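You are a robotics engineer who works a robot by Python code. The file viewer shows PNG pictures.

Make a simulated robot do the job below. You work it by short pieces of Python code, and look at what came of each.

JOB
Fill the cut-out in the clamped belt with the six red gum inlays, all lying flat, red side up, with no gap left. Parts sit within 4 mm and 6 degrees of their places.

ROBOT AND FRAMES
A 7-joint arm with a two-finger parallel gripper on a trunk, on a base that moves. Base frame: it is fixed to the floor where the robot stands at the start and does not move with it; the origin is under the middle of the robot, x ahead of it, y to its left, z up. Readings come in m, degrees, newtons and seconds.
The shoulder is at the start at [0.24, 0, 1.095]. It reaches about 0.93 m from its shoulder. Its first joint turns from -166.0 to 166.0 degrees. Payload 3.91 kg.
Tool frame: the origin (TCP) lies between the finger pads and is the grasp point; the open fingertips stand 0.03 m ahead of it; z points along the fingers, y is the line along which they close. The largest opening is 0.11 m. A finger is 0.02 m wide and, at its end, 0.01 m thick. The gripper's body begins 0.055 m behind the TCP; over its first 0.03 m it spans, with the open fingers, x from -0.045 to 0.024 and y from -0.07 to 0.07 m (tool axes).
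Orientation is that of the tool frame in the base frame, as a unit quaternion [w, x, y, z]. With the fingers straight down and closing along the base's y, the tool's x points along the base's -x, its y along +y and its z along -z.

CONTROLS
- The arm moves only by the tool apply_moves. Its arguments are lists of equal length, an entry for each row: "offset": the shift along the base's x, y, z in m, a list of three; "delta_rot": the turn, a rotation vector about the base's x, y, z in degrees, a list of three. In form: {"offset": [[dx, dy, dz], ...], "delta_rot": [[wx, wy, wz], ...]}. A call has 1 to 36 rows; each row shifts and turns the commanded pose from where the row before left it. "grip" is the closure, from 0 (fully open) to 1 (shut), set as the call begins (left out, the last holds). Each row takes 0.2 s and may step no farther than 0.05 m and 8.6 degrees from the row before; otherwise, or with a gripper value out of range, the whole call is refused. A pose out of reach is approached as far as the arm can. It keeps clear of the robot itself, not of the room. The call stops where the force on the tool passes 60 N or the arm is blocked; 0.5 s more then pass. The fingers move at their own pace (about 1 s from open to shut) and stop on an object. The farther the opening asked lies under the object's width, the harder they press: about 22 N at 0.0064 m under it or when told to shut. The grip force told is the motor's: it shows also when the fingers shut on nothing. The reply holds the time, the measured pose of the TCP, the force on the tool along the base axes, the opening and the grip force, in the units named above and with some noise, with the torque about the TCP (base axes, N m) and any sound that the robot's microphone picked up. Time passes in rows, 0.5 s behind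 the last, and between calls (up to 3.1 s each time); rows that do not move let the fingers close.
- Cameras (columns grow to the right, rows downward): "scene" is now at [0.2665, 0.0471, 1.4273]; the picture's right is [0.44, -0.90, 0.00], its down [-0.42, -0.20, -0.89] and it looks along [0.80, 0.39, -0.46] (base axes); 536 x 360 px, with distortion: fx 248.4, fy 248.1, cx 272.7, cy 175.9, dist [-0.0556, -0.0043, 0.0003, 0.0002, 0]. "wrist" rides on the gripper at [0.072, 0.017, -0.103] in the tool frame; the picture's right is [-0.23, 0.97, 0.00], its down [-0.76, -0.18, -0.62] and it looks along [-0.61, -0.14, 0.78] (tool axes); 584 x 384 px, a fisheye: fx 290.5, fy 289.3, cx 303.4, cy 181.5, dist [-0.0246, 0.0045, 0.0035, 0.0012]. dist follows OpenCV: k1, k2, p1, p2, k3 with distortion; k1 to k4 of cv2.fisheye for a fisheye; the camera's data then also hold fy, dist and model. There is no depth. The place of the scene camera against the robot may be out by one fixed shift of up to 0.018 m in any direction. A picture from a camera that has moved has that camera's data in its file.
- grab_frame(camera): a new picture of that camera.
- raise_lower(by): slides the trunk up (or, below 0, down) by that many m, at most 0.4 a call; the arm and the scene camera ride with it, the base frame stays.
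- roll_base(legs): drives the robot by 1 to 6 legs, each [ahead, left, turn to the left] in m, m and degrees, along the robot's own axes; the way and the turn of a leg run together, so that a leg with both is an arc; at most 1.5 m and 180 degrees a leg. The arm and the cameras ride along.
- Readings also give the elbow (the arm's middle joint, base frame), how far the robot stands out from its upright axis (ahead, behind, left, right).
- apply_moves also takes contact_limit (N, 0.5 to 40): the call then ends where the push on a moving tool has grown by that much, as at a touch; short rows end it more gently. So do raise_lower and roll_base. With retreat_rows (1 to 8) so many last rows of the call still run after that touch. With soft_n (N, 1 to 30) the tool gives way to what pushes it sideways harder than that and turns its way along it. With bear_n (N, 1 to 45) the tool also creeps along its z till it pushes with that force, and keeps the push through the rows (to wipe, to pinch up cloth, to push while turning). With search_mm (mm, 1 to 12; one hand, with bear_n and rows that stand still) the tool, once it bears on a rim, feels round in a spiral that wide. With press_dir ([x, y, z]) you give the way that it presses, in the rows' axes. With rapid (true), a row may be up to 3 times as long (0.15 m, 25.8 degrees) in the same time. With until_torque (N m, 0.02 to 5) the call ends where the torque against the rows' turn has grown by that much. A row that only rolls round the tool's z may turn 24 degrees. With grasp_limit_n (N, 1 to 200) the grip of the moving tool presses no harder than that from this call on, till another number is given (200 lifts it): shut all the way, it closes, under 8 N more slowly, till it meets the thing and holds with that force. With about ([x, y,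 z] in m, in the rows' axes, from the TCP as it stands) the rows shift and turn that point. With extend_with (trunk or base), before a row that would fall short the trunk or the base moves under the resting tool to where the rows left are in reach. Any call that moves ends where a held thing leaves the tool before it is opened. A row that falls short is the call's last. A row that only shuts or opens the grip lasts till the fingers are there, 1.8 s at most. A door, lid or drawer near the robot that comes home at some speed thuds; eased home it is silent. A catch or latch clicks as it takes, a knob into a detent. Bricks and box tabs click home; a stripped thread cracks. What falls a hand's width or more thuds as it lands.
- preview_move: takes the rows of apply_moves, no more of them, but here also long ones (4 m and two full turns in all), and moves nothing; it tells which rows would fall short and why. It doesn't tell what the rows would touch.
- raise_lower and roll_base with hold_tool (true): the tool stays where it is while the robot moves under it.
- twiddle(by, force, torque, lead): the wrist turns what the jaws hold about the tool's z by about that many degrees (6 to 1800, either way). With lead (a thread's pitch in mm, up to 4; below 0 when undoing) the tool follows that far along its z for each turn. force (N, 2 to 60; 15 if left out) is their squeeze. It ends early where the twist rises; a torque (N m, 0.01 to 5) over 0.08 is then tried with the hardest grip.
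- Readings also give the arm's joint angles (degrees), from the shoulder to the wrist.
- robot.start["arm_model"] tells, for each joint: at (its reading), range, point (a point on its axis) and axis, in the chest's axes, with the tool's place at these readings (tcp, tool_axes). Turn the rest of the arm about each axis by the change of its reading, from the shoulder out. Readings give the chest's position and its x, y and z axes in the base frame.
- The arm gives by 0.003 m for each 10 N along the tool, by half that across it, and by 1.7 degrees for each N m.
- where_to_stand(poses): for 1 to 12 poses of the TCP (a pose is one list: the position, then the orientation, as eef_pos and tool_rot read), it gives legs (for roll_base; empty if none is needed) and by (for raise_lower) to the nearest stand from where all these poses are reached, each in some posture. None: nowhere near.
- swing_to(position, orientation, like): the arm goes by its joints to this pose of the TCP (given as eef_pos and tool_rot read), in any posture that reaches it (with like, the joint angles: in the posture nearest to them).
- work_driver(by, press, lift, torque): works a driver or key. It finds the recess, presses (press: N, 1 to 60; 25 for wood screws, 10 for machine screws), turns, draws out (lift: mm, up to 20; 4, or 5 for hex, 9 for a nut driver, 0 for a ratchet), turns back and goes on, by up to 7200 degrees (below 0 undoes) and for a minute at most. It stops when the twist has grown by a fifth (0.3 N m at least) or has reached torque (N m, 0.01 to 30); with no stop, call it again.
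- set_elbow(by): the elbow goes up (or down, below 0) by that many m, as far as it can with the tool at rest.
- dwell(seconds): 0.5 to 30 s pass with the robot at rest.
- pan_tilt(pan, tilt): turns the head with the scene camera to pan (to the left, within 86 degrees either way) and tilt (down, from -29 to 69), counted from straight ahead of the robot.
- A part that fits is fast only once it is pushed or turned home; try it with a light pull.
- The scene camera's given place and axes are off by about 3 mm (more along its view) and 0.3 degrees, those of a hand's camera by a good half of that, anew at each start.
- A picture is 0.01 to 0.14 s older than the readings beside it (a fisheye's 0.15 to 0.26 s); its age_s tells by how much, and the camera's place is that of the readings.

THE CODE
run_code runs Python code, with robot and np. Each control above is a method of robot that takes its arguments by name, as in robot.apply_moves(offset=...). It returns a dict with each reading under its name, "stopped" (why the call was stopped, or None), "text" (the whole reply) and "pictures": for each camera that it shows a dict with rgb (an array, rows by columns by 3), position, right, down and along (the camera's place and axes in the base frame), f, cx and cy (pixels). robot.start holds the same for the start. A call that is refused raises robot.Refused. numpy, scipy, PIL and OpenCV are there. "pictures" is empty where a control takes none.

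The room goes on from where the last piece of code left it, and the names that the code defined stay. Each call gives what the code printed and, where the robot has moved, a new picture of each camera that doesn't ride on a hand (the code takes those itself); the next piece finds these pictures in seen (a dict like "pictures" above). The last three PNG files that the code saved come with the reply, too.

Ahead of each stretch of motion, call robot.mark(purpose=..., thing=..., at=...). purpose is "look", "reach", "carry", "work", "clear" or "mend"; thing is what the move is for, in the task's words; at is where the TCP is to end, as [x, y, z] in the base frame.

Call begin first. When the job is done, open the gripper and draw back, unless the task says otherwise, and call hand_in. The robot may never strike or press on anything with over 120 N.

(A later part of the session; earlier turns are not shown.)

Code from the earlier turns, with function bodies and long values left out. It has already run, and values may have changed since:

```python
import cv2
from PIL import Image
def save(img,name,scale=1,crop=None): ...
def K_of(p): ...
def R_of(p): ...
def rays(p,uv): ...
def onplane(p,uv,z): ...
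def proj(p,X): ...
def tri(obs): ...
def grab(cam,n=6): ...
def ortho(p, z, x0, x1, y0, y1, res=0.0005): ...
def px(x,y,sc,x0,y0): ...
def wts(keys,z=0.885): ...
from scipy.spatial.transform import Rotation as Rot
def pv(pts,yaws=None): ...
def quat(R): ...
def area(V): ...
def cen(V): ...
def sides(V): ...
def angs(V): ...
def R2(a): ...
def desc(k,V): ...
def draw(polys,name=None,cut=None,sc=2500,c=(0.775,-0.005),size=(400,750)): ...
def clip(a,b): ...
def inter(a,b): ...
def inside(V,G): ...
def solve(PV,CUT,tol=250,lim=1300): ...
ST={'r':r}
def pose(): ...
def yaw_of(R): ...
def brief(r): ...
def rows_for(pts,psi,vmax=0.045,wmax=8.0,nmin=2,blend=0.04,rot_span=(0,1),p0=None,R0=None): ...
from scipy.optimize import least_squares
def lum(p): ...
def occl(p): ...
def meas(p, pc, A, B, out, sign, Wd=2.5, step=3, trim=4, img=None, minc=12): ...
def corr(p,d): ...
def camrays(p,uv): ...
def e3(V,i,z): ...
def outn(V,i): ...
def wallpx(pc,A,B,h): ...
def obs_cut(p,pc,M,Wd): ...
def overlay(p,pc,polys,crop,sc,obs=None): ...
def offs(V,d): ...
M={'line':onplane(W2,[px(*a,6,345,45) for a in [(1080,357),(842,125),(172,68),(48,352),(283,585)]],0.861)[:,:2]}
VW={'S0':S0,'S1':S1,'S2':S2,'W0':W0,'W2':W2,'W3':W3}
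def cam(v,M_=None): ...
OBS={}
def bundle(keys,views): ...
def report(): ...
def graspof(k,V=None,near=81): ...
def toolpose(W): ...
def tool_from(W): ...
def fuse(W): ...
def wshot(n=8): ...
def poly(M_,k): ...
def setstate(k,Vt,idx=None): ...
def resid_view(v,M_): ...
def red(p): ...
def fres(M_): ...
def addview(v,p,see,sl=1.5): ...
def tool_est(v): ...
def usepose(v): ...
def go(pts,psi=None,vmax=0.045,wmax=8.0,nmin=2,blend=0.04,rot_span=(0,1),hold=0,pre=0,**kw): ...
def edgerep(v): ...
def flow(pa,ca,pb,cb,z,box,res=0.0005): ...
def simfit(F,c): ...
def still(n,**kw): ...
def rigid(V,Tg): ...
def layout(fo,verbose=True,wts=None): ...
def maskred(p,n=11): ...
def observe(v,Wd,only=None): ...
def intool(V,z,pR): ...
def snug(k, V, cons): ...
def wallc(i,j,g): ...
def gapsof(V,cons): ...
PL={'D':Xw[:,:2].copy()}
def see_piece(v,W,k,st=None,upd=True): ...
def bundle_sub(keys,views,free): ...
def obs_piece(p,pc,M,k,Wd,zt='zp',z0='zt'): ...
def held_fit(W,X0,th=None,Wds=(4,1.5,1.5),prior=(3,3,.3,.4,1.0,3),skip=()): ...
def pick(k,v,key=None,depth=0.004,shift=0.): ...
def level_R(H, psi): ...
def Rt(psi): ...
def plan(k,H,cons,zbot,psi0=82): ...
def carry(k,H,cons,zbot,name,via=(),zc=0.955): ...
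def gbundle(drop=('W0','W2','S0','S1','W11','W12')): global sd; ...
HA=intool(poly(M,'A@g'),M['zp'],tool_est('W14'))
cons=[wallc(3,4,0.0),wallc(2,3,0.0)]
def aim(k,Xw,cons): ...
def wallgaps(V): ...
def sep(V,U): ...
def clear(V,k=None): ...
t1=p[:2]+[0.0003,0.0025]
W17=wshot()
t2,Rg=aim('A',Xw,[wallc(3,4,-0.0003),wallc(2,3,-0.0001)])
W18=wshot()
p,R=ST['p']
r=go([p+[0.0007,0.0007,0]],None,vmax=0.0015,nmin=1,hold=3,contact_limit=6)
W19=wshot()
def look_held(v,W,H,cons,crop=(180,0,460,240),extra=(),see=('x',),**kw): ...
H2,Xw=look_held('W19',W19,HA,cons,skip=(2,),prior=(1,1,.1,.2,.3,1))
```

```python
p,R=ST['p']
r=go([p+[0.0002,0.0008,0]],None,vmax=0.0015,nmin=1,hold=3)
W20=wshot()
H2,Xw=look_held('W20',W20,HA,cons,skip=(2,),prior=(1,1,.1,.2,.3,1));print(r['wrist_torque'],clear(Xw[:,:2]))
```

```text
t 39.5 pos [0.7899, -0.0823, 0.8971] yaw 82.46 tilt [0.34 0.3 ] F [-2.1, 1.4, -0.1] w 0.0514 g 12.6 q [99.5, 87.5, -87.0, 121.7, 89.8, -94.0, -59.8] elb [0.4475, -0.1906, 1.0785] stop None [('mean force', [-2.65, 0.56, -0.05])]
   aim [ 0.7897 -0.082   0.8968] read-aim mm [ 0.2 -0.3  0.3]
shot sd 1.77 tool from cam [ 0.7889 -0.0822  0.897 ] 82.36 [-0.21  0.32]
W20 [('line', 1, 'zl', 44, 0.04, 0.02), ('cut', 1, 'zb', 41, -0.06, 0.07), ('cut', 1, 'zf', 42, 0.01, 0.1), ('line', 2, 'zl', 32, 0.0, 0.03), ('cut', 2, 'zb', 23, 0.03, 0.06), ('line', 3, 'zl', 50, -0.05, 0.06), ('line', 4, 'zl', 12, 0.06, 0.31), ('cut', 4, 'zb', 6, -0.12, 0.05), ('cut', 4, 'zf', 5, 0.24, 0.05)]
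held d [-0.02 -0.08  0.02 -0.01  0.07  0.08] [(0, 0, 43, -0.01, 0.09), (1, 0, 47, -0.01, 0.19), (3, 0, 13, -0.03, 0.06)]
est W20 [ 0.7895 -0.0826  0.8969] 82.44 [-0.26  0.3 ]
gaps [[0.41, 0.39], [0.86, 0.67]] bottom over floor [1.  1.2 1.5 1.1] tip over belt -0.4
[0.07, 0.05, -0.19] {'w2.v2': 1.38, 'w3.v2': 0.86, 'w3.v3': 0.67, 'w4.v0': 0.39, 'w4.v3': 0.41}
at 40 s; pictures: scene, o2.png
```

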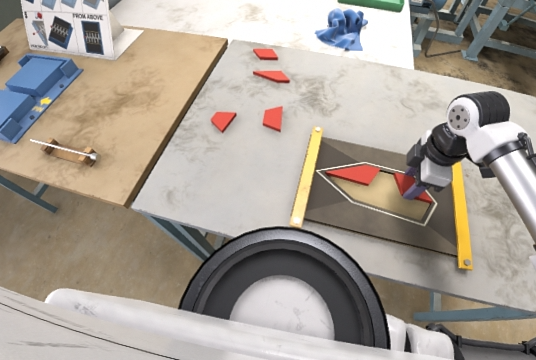

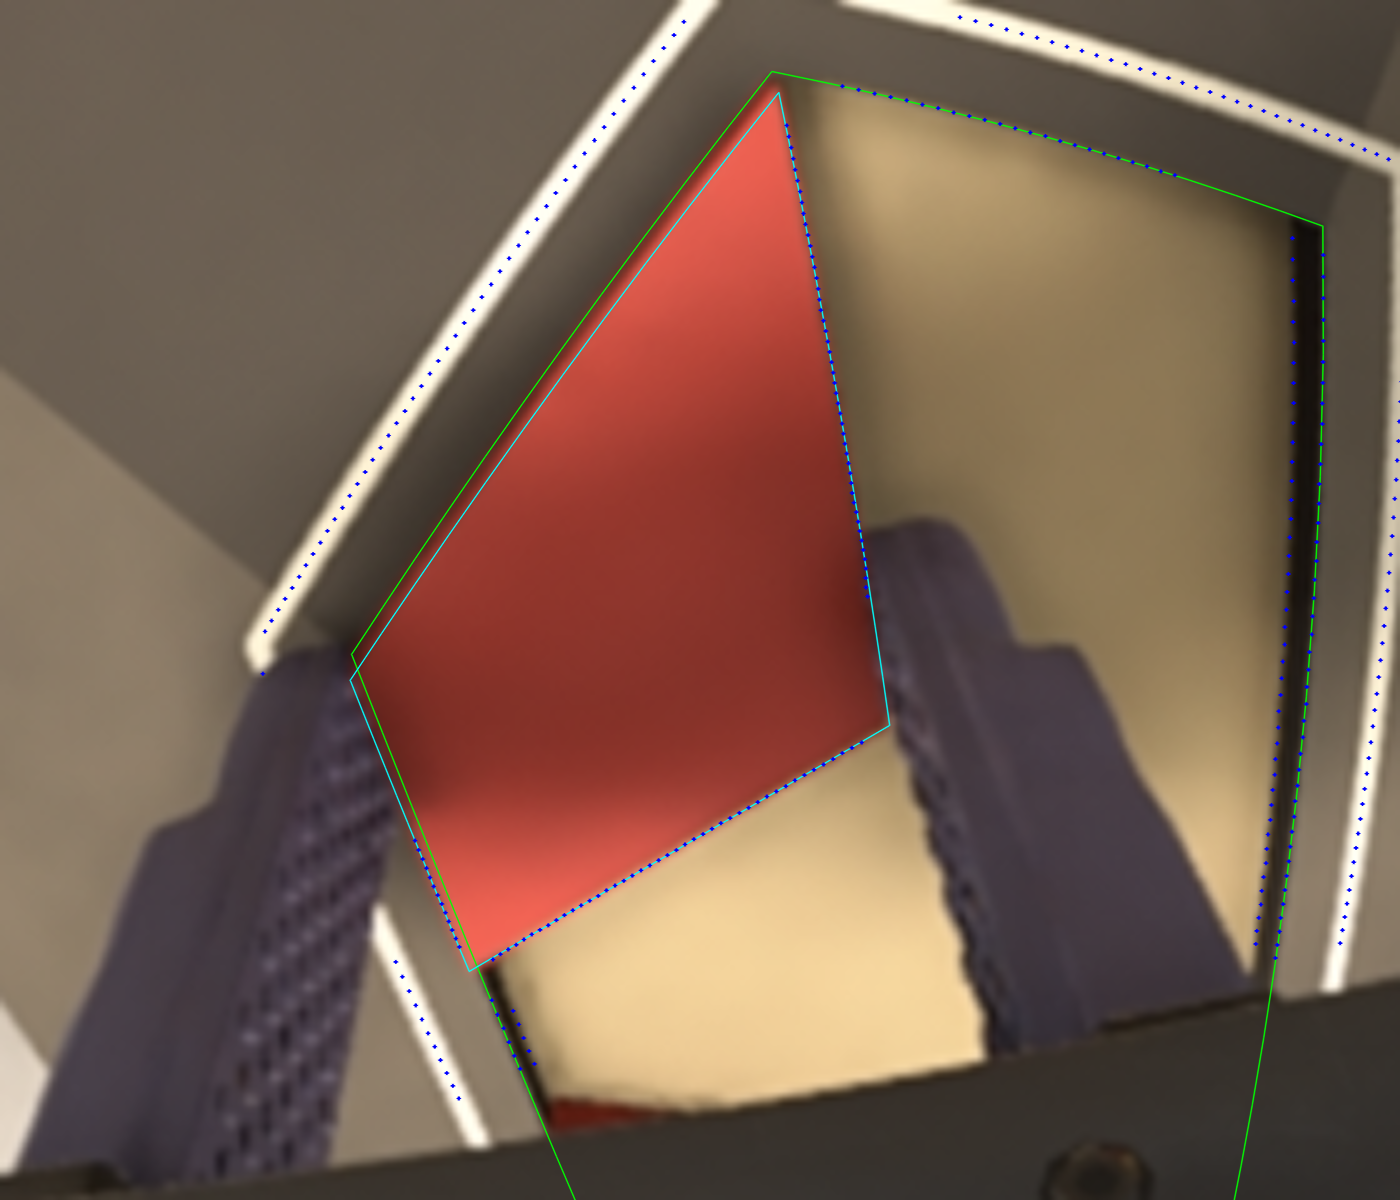

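```python
p,R=ST['p']
r=go([p+[0.0002,0.0006,0]],None,vmax=0.0015,nmin=1,hold=2);print(r['wrist_torque'])
robot.mark(purpose='clear',thing='kite-shaped gum inlay',at=[p[0],p[1],0.95])
r=still(1,grip=0.38)
W21=wshot()
HA2=HA+[0,0,0.0011]
H2,Xw=look_held('W21',W21,HA2,cons,skip=(2,),prior=(2,2,.1,.2,.3,2));print(clear(Xw[:,:2]))
```

```text
t 40.3 pos [0.7898, -0.0829, 0.8969] yaw 82.30 tilt [0.27 0.39] F [-2.5, 1.2, -0.2] w 0.0514 g 13.6 q [99.3, 87.5, -87.0, 121.6, 89.8, -94.1, -59.7] elb [0.4461, -0.1878, 1.0814] stop None [('mean force', [-3.93, 0.46, 0.12])]
   aim [ 0.7897 -0.082   0.8969] read-aim mm [ 0.1 -0.9  0. ]
[0.07, 0.04, -0.19]
t 41.1 pos [0.7913, -0.0832, 0.8963] yaw 82.78 tilt [0.27 0.39] F [0.5, -0.4, 0.2] w 0.0686 g 0.1 q [99.2, 87.5, -87.0, 121.5, 89.8, -94.0, -60.1] elb [0.4455, -0.1898, 1.0785] stop None [('mean force', [-1.39, 0.49, -0.23])]
shot sd 8.66 tool from cam [ 0.7913 -0.082   0.8975] 82.83 [-0.27  0.26]
W21 [('line', 1, 'zl', 39, 0.05, 0.02), ('cut', 1, 'zb', 30, -0.03, 0.06), ('cut', 1, 'zf', 30, -0.04, 0.09), ('line', 2, 'zl', 31, 0.01, 0.03), ('cut', 2, 'zb', 25, 0.02, 0.08), ('line', 3, 'zl', 49, -0.02, 0.05), ('line', 4, 'zl', 20, -0.0, 0.03), ('cut', 4, 'zb', 5, -0.12, 0.04), ('cut', 4, 'zf', 6, 0.17, 0.07)]
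held d [-0.52  1.04 -0.07  0.16 -0.13  0.75] [(0, 0, 43, -0.03, 0.19), (1, 0, 58, 0.11, 0.18), (3, 0, 26, 0.1, 0.12)]
est W21 [ 0.7912 -0.0823  0.8969] 82.82 [-0.35  0.27]
gaps [[0.01, -0.22], [1.64, 1.09]] bottom over floor [0.1 0.2 0.3 0.2] tip over belt -0.4
{'w2.v2': 2.53, 'w3.v2': 1.64, 'w3.v3': 1.09, 'w4.v0': -0.22, 'w4.v3': 0.01}
at 41 s; pictures: scene, o2.png
```

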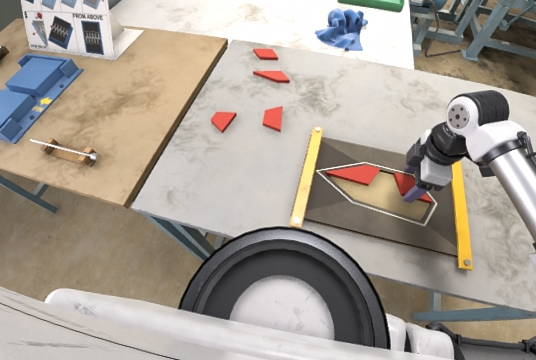

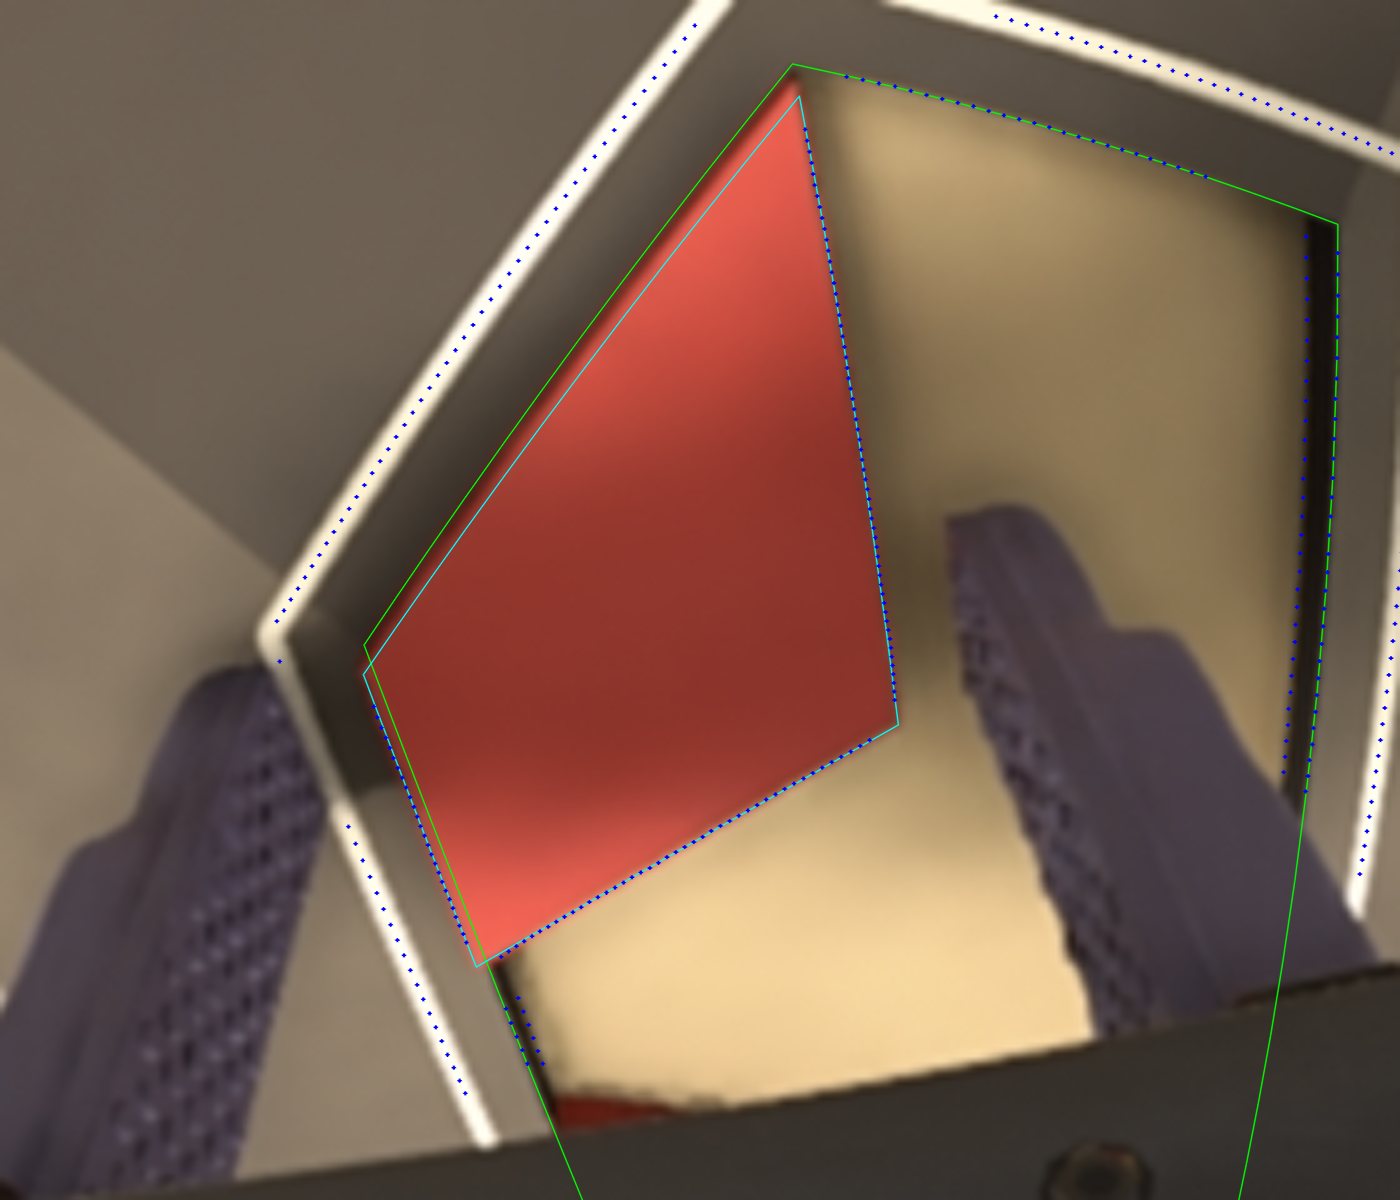

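```python
PL['A']=Xw[:,:2].copy()
def reach(k,name,zc=0.955,via=(),near=81):
    p,R=ST['p'];g,psi,w,_=graspof(k,near=near);zg=M['zp']+0.03-0.004
    robot.mark(purpose='reach',thing=name,at=[*g,zg])
    return go([[p[0],p[1],zc],*via,[*g,zc],[*g,zg+0.022]],psi,blend=0.035,rot_span=(0.15,0.9),hold=3)
r=reach('B','small trapezoid gum inlay')
W22=wshot();see_piece('W22',W22,'B')
```

```text
t 45.0 pos [0.9167, 0.4035, 0.91] yaw 165.05 tilt [ 0.34 -0.04] F [-0.7, 0.2, 0.6] w 0.0686 g 0.2 q [24.5, 91.2, -87.6, 102.4, 91.7, -91.8, -86.7] elb [0.8108, 0.0552, 1.0986] stop None [('mean force', [0.33, -0.09, -0.26])]
   aim [0.917  0.4034 0.9108] read-aim mm [-0.3  0.1 -0.8]
shot sd 2.43 tool from cam [0.918  0.4047 0.9104] 165.03 [-0.02  0.36]
W22 [('B', 0, 'zp', 19, 0.0, 0.04), ('B', 1, 'zp', 39, 0.0, 0.06), ('B', 2, 'zp', 54, -0.0, 0.06), ('B', 3, 'zp', 46, 0.08, 0.13), ('B', 3, 'zt', 43, -0.07, 0.07)]
B 2781 [31.8 55.7 75.5 56.9] [112.4 113.3  67.8  66.5]
est W22 [0.9172 0.4039 0.9102] 165.05 [0.01 0.34]
[0.22572741 0.10409106 0.02326784] (array([0.91785804, 0.40397134]), np.float64(164.24258537207942), np.float64(0.051871414711741504), (np.float64(0.031762172274448996), np.float64(0.0)))
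at 45 s; pictures: scene, o2.png
```

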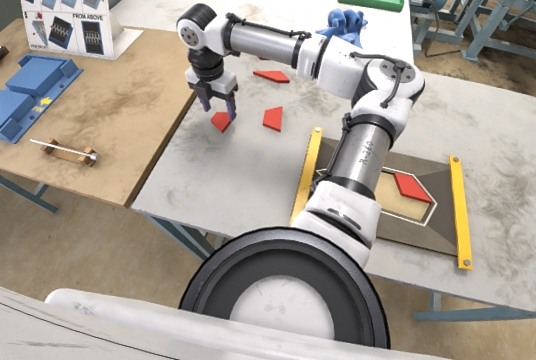

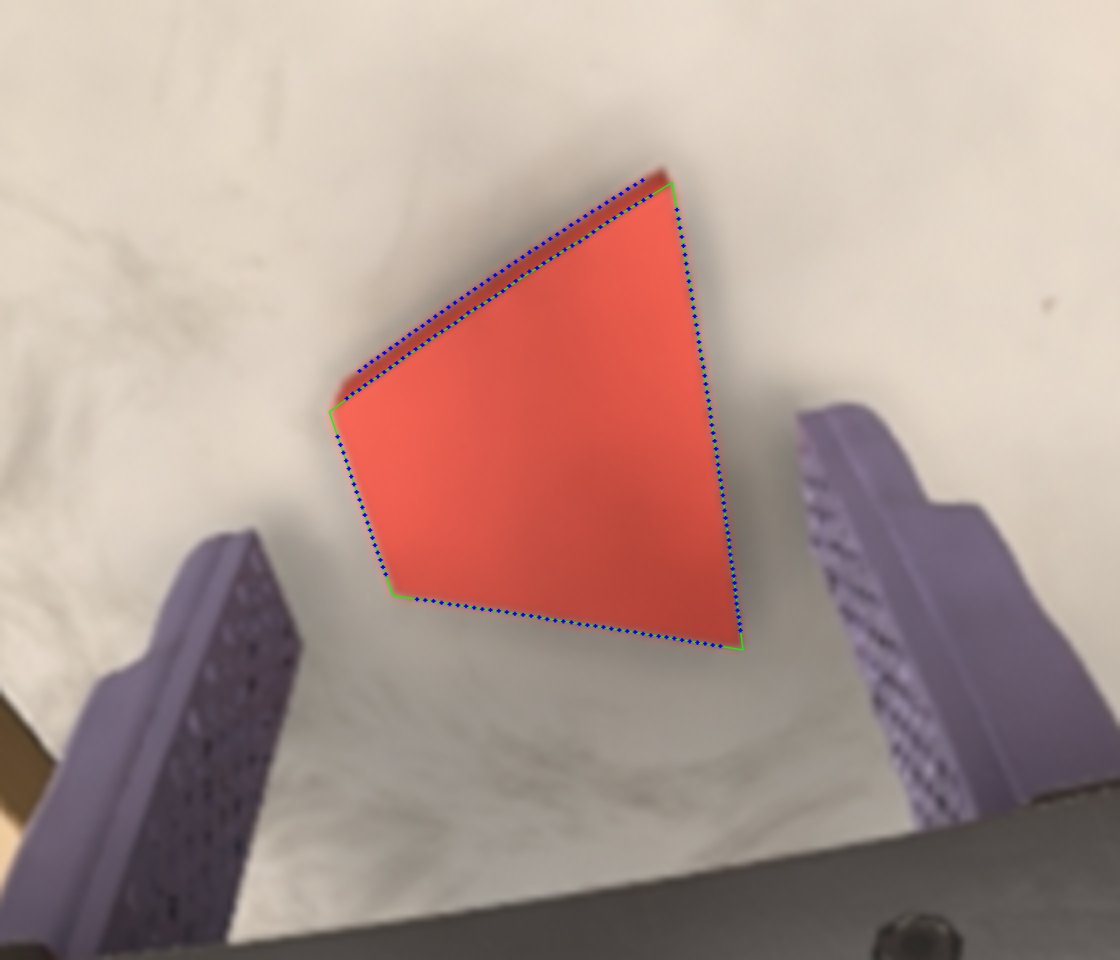

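```python
def nbc(i,l,j,g): return (i,PL[l][j],outn(PL[l],j)[:2],g)
HB=pick('B','W23',depth=0.0036)
cons=[wallc(0,4,0.003)]*3+[nbc(1,'D',3,0.002),nbc(3,'A',0,0.002)]
pt,Rg=plan('B',HB,cons,M['zf']+0.011+0.004);print(clear((HB@Rg.T+pt)[:,:2]))
assert min(clear((HB@Rg.T+pt)[:,:2]).values())>0.8 and ST['r']['gripper_width']>0.045
r=carry('B',HB,cons,M['zf']+0.011+0.004,'small trapezoid gum inlay')
W24=wshot();save(W24['rgb'],'w.png',5,(180,0,460,240))
```

```text
t 46.1 pos [0.9168, 0.4059, 0.889] yaw 163.90 tilt [-0.13 -0.1 ] F [0.8, -0.5, -0.1] w 0.0686 g 0.0 q [24.2, 90.0, -89.9, 102.2, 89.9, -90.3, -85.6] elb [0.8093, 0.0591, 1.09] stop None []
   aim [0.9179 0.404  0.8892] read-aim mm [-1.1  1.9 -0.2]
t 47.4 pos [0.9168, 0.4059, 0.889] yaw 163.90 tilt [-0.13 -0.1 ] F [0.4, -0.9, -0.4] w 0.0508 g 14.9 q [24.3, 90.0, -89.9, 102.2, 89.9, -90.2, -85.6] elb [0.8093, 0.0591, 1.09] stop None [('mean force', [0.13, 0.17, 0.07])]
shot sd 3.60 tool from cam [0.9181 0.4036 0.8903] 164.06 [-0.01 -0.1 ]
W23 [('B@g', 1, 'zp', 43, 0.02, 0.07), ('B@g', 2, 'zp', 28, 0.01, 0.06), ('B@g', 3, 'zp', 51, -0.01, 0.19), ('B@g', 3, 'zt', 49, 0.03, 0.06)]
B 2792 [31.8 55.7 75.7 57. ] [112.5 113.3  67.9  66.4]
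est W23 [0.9175 0.4048 0.8893] 163.98 [ 0.05 -0.12]
[-0.00054287 -0.17512413  0.22072987] (array([0.91755294, 0.40478158]), np.float64(164.2351662474748), np.float64(0.0519613022802623), (np.float64(0.031821001512976066), np.float64(0.0)))
depth [3.5 3.5 3.5 3.3] [[0.0154, -0.0263], [-0.0164, -0.0258], [-0.0376, 0.0257], [0.038, 0.0261]]
snug resid [ 0.01  0.01  0.01  0.01  0.01  0.01  0.05 -0.13 -0.12  0.05]
plan [ 0.7929 -0.0325  0.9125] 82.36
{'w4.v0': 3.01, 'w4.v1': 3.01, 'D': 1.88, 'A': 1.89}
snug resid [ 0.01  0.01  0.01  0.01  0.01  0.01  0.05 -0.13 -0.12  0.05]
plan [ 0.7929 -0.0325  0.9125] 82.36
t 51.3 pos [0.794, -0.0351, 0.9124] yaw 82.78 tilt [-0.14  0.33] F [-0.2, -0.8, 0.0] w 0.0508 g 14.7 q [95.6, 89.0, -85.2, 126.3, 92.2, -94.8, -51.6] elb [0.4683, -0.1882, 1.0871] stop None [('mean force', [0.05, -0.17, -0.6])]
   aim [ 0.7929 -0.0325  0.9125] read-aim mm [ 1.1 -2.6 -0.1]
shot sd 1.21 tool from cam [ 0.7932 -0.0339  0.9127] 82.84 [-0.32 -0.02]
at 51 s; pictures: scene, o2.png, w.png
```

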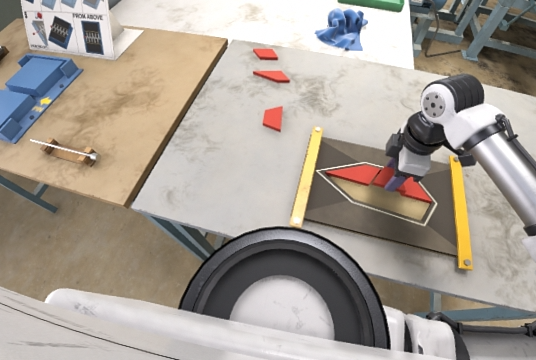

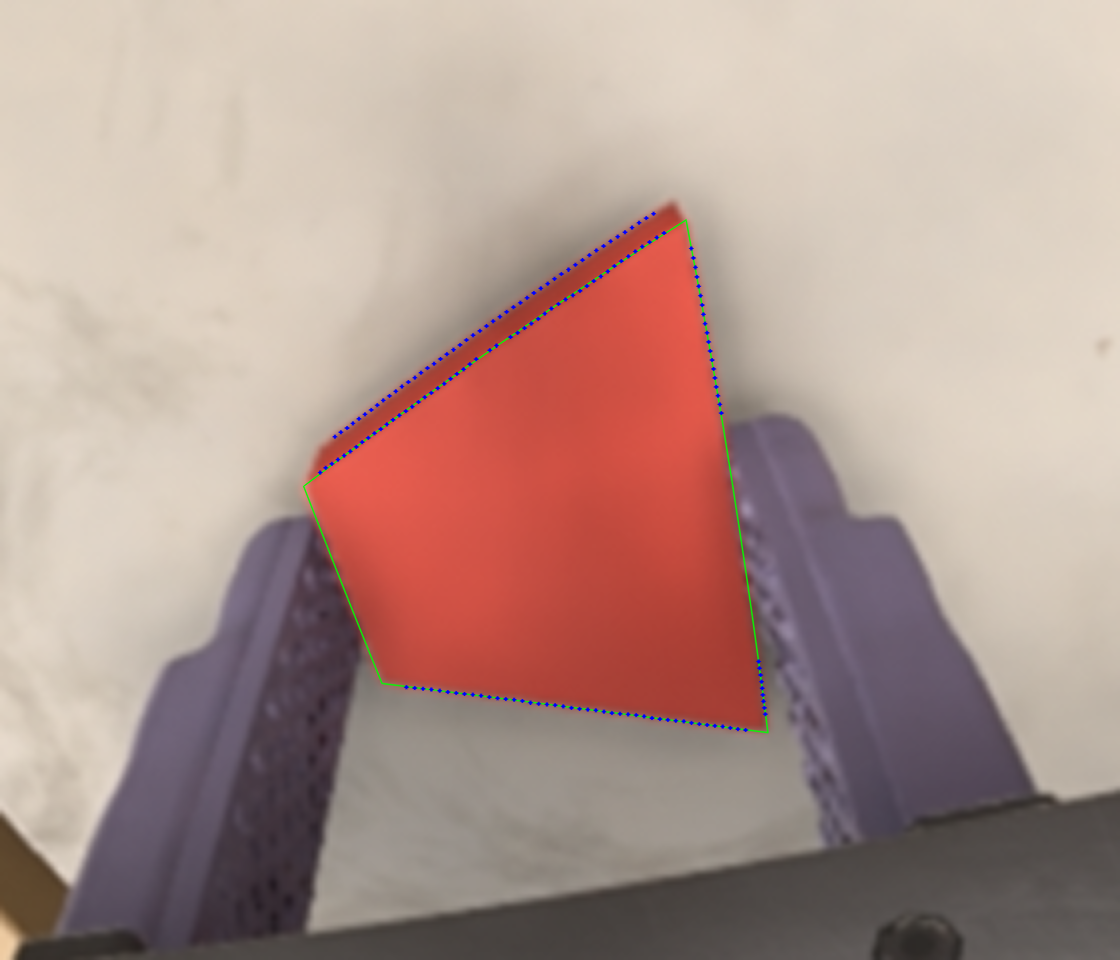

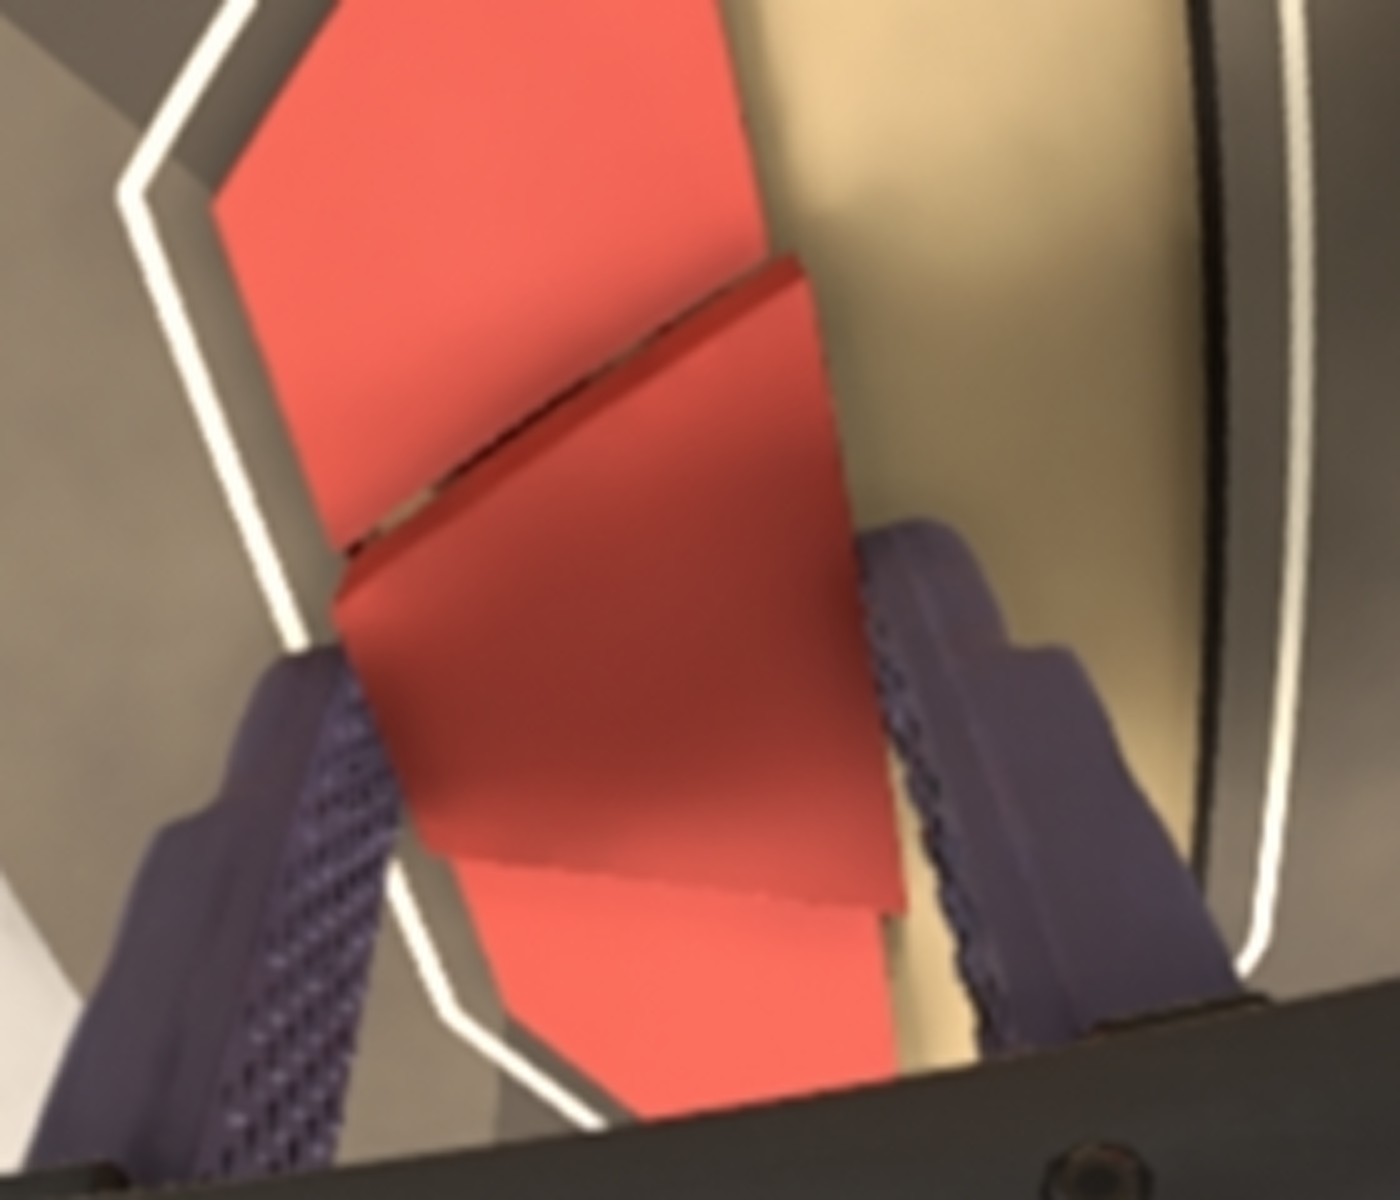

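```python
def fit_placed(v,k,edges,Xheld=None,free_shape=False,Wd=2.5,upd=True,prior=(1.,1.,.7)):
    W=VW[v];pc=cam(v);z=M['zf']+M['zp']-M['zt'];V=PL[k];oc=occl(W).copy()
    if Xheld is not None:
        m=np.zeros(oc.shape,np.uint8);h=cv2.convexHull(proj(pc,np.vstack([Xheld,Xheld-[0,0,.011]])).astype(np.int32));cv2.fillPoly(m,[h],1)
        W['occ']=oc|(cv2.dilate(m,np.ones((11,11),np.uint8))>0)
    ob=[]
    for i in edges:
        A,B=e3(V,i,z);n=outn(V,i)
        vis=(pc['position']-A)@n>0.004
        u=meas(W,pc,A,B,n,-1,Wd,trim=6,step=2,img=W['rgbf'][...,0] if vis else red(W))
        if len(u)>3: ob.append((k,i,0,u,onplane(pc,u,z)[:,:2]))
    W['occ']=oc
    c=cen(V);mk=lambda x:(V-c)@R2(x[2]).T+c+x[:2]*1e-3
    rs=lambda U:[(o[4]-U[o[1]])@outn(U,o[1])[:2]*1e3 for o in ob]
    x=least_squares(lambda x:np.concatenate([e/np.sqrt(.02+.02*len(e)) for e in rs(mk(x))]+[x/np.array(prior)]),np.zeros(3)).x
    print('placed',k,x.round(2),[(o[1],len(e),round(float(e[:4].mean()),2),round(float(e[-4:].mean()),2),round(float(e2.mean()),2)) for o,e,e2 in zip(ob,rs(V),rs(mk(x)))])
    if upd: PL[k]=mk(x)
    return ob
def exP(): return [(U,M['zf']+M['zp']-M['zt'],(255,255,0)) for U in PL.values()]
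TIGHT=(.3,.5,.1,.2,.3,.7)
H2,Xw=look_held('W24',W24,HB,cons,skip=(1,),prior=TIGHT,extra=exP());print(clear(Xw[:,:2]))
fit_placed('W24','A',(1,2,3),Xw,upd=False,Wd=4);fit_placed('W24','D',(0,1,2),Xw,upd=False);
```

```text
W24 [('line', 1, 'zl', 64, 0.01, 0.04), ('cut', 1, 'zb', 57, -0.1, 0.1), ('cut', 1, 'zf', 55, 0.05, 0.1), ('line', 3, 'zl', 13, 0.0, 0.02), ('line', 4, 'zl', 37, -0.04, 0.08), ('line', 5, 'zl', 4, 0.04, 0.02)]
held d [-0.15 -0.04 -0.   -0.02 -0.21  0.03] [(2, 0, 48, 0.0, 0.21), (3, 0, 50, 0.09, 0.16), (3, 1, 49, -0.36, 0.12)]
est W24 [ 0.7935 -0.0347  0.913 ] 82.86 [-0.33 -0.09]
gaps [[2.07, 2.33], [2.07, 2.33], [2.07, 2.33], [3.42, 3.7], [-0.59, 0.06]] bottom over floor [15.4 15.5 15.7 15.5] tip over belt 15.8
{'w4.v0': 2.07, 'w4.v1': 2.33, 'D': 3.42, 'A': -0.56}
placed A [-0.31 -1.68 -0.25] [(1, 22, 0.29, 0.16, 0.16), (2, 22, 1.37, 1.25, 0.05), (3, 30, 0.2, 0.06, 0.13)]
placed D [-0.25  1.2  -0.05] [(0, 11, -0.51, -0.37, -0.0), (1, 8, 0.22, 0.27, 0.05), (2, 8, 0.45, 0.5, 0.05)]
at 51 s; pictures: o2.png
```

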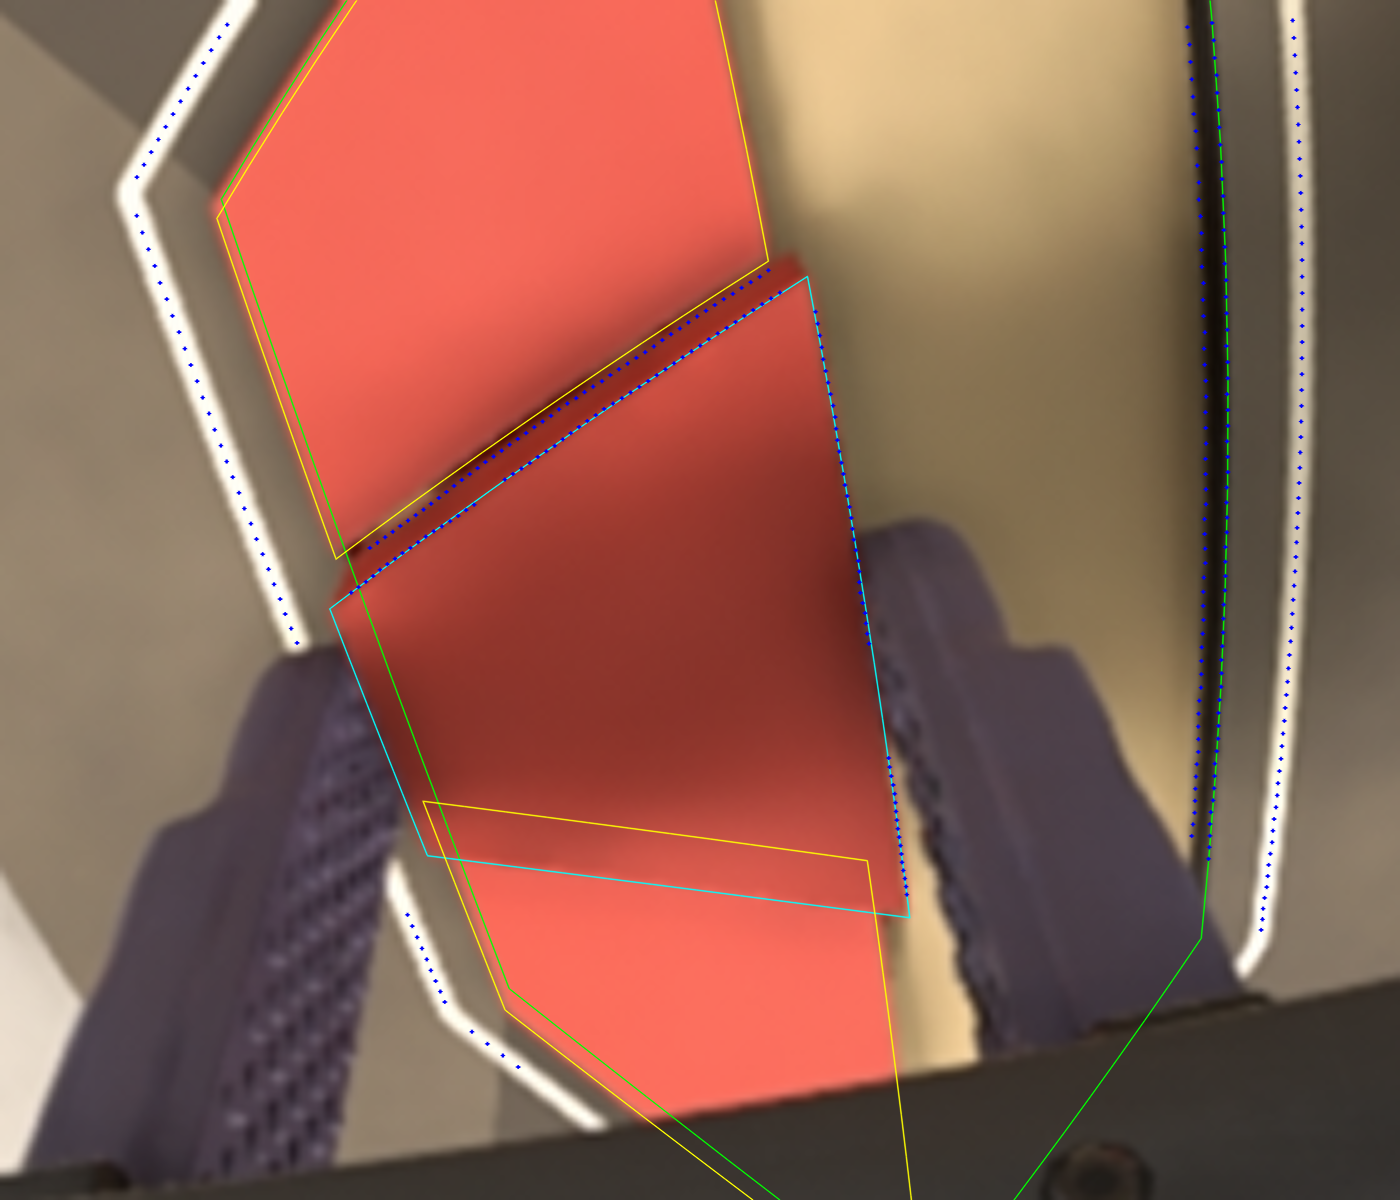

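```python
PL['A']=PL['A']+[-0.0001,-0.0007];PL['D']=PL['D']+[-0.0003,0.0005]
cons=[wallc(0,4,0.004)]*3+[nbc(1,'D',3,0.0028),nbc(3,'A',0,0.0028)]
def insert(k,H,cons,zbot,zturn=0.003,vmax=0.003,limit=4,psi0=82):
    p,R=ST['p'];pt,Rg=plan(k,H,cons,zbot,psi0);print('shift',((pt-p)*1e3).round(2),np.degrees(Rot.from_matrix(Rg@R.T).as_rotvec()).round(2),clear((H@Rg.T+pt)[:,:2]))
    return go([[pt[0],pt[1],p[2]-zturn],pt],Rg,vmax=vmax,blend=0.002,rot_span=(0,0.35),hold=3,contact_limit=limit)
r=insert('B',H2,cons,M['zf']+0.0015,0.002)
W25=wshot();H2,Xw=look_held('W25',W25,HB,cons[2:],skip=(1,),prior=TIGHT,extra=exP());print(clear(Xw[:,:2]))
```

```text
snug resid [-0.   -0.   -0.   -0.   -0.   -0.    0.1  -0.08 -0.08  0.1 ]
plan [ 0.7919 -0.0326  0.899 ] 82.39
shift [ -1.67   2.08 -14.02] [-0.19 -0.2  -0.47] {'w4.v0': 4.0, 'w4.v1': 4.0, 'D': 2.73, 'A': 2.74}
t 53.7 pos [0.7925, -0.0307, 0.8999] yaw 82.46 tilt [-0.09 -0.08] F [-0.7, 0.5, 0.0] w 0.0508 g 14.1 q [95.9, 89.0, -87.0, 127.3, 90.9, -92.9, -50.5] elb [0.4678, -0.1902, 1.0872] stop None [('mean force', [-0.12, 0.03, -0.62])]
   aim [ 0.7919 -0.0326  0.899 ] read-aim mm [0.6 1.9 0.9]
shot sd 5.94 tool from cam [ 0.7917 -0.0295  0.8999] 82.36 [ 0.19 -0.07]
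W25 [('line', 1, 'zl', 66, 0.03, 0.04), ('cut', 1, 'zb', 61, -0.05, 0.09), ('cut', 1, 'zf', 57, 0.01, 0.08), ('line', 3, 'zl', 13, -0.01, 0.03), ('line', 4, 'zl', 38, 0.02, 0.16)]
held d [-0.06 -0.    0.   -0.03 -0.18 -0.02] [(2, 0, 46, 0.02, 0.23), (3, 0, 53, 0.07, 0.09), (3, 1, 49, -0.22, 0.07)]
est W25 [ 0.7919 -0.0303  0.9   ] 82.44 [ 0.13 -0.08]
gaps [[4.13, 4.19], [0.78, 0.7], [4.88, 5.16]] bottom over floor [2.5 2.6 2.5 2.2] tip over belt 2.7
{'w4.v0': 4.13, 'w4.v1': 4.19, 'D': 0.71, 'A': 4.9}
at 54 s; pictures: scene, o2.png
```

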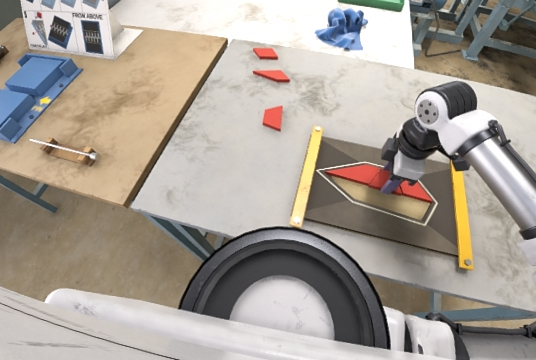

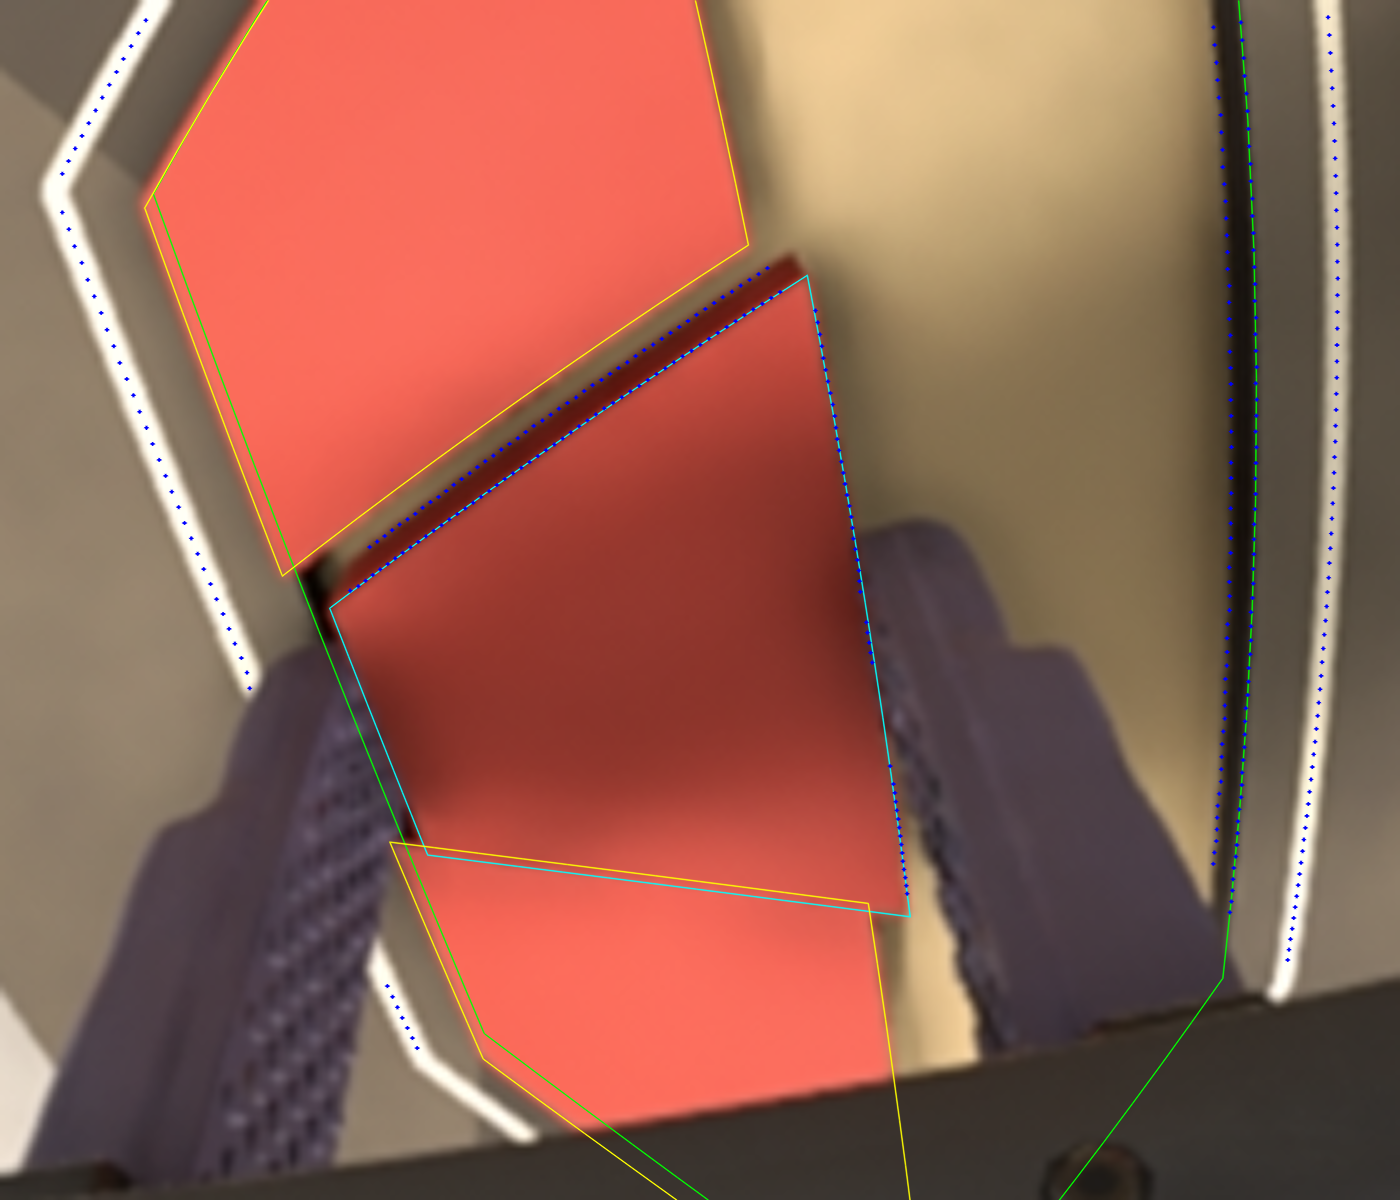

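```python
cons=[wallc(0,4,0.0)]*3+[nbc(1,'D',3,0.0012),nbc(3,'A',0,0.0012)]
t2,Rg=aim('B',Xw,cons);p,R=ST['p']
r=go([[*t2,p[2]-0.0016]],Rg,vmax=0.0012,hold=3,contact_limit=6)
W26=wshot();H2,Xw=look_held('W26',W26,HB,cons[2:],skip=(1,),prior=TIGHT,extra=exP());print(r['wrist_torque'],clear(Xw[:,:2]))
```

```text
snug resid [-0.02 -0.01 -0.02 -0.01 -0.02 -0.01  0.15 -0.03 -0.02  0.15]
shift mm [ 3.87 -2.85] turn -0.10
t 55.9 pos [0.7957, -0.0343, 0.8977] yaw 81.89 tilt [-0.17 -0.15] F [-0.4, 0.2, -0.2] w 0.0508 g 14.8 q [95.8, 88.8, -87.3, 126.6, 90.5, -92.8, -50.6] elb [0.4666, -0.1903, 1.0863] stop None [('mean force', [0.02, 0.25, -0.2])]
   aim [ 0.7958 -0.0331  0.8984] read-aim mm [-0.1 -1.2 -0.7]
shot sd 1.12 tool from cam [ 0.7961 -0.0333  0.8982] 81.86 [ 0.18 -0.04]
W26 [('line', 1, 'zl', 64, 0.03, 0.05), ('cut', 1, 'zb', 65, -0.05, 0.09), ('cut', 1, 'zf', 64, 0.01, 0.1), ('line', 3, 'zl', 15, 0.0, 0.03), ('line', 4, 'zl', 40, 0.05, 0.18)]
held d [-0.31  0.05 -0.01  0.01  0.03 -0.12] [(2, 0, 47, 0.0, 0.24), (3, 0, 53, -0.02, 0.06)]
est W26 [ 0.7948 -0.0336  0.8976] 81.94 [ 0.1 -0.1]
gaps [[1.06, 0.9], [2.22, 1.75], [1.36, 1.25]] bottom over floor [ 0.2  0.2 -0.   0. ] tip over belt 0.3
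[-0.03, 0.01, 0.0] {'w4.v0': 1.06, 'w4.v1': 0.9, 'D': 1.76, 'A': 1.25}
at 56 s; pictures: scene, o2.png
```

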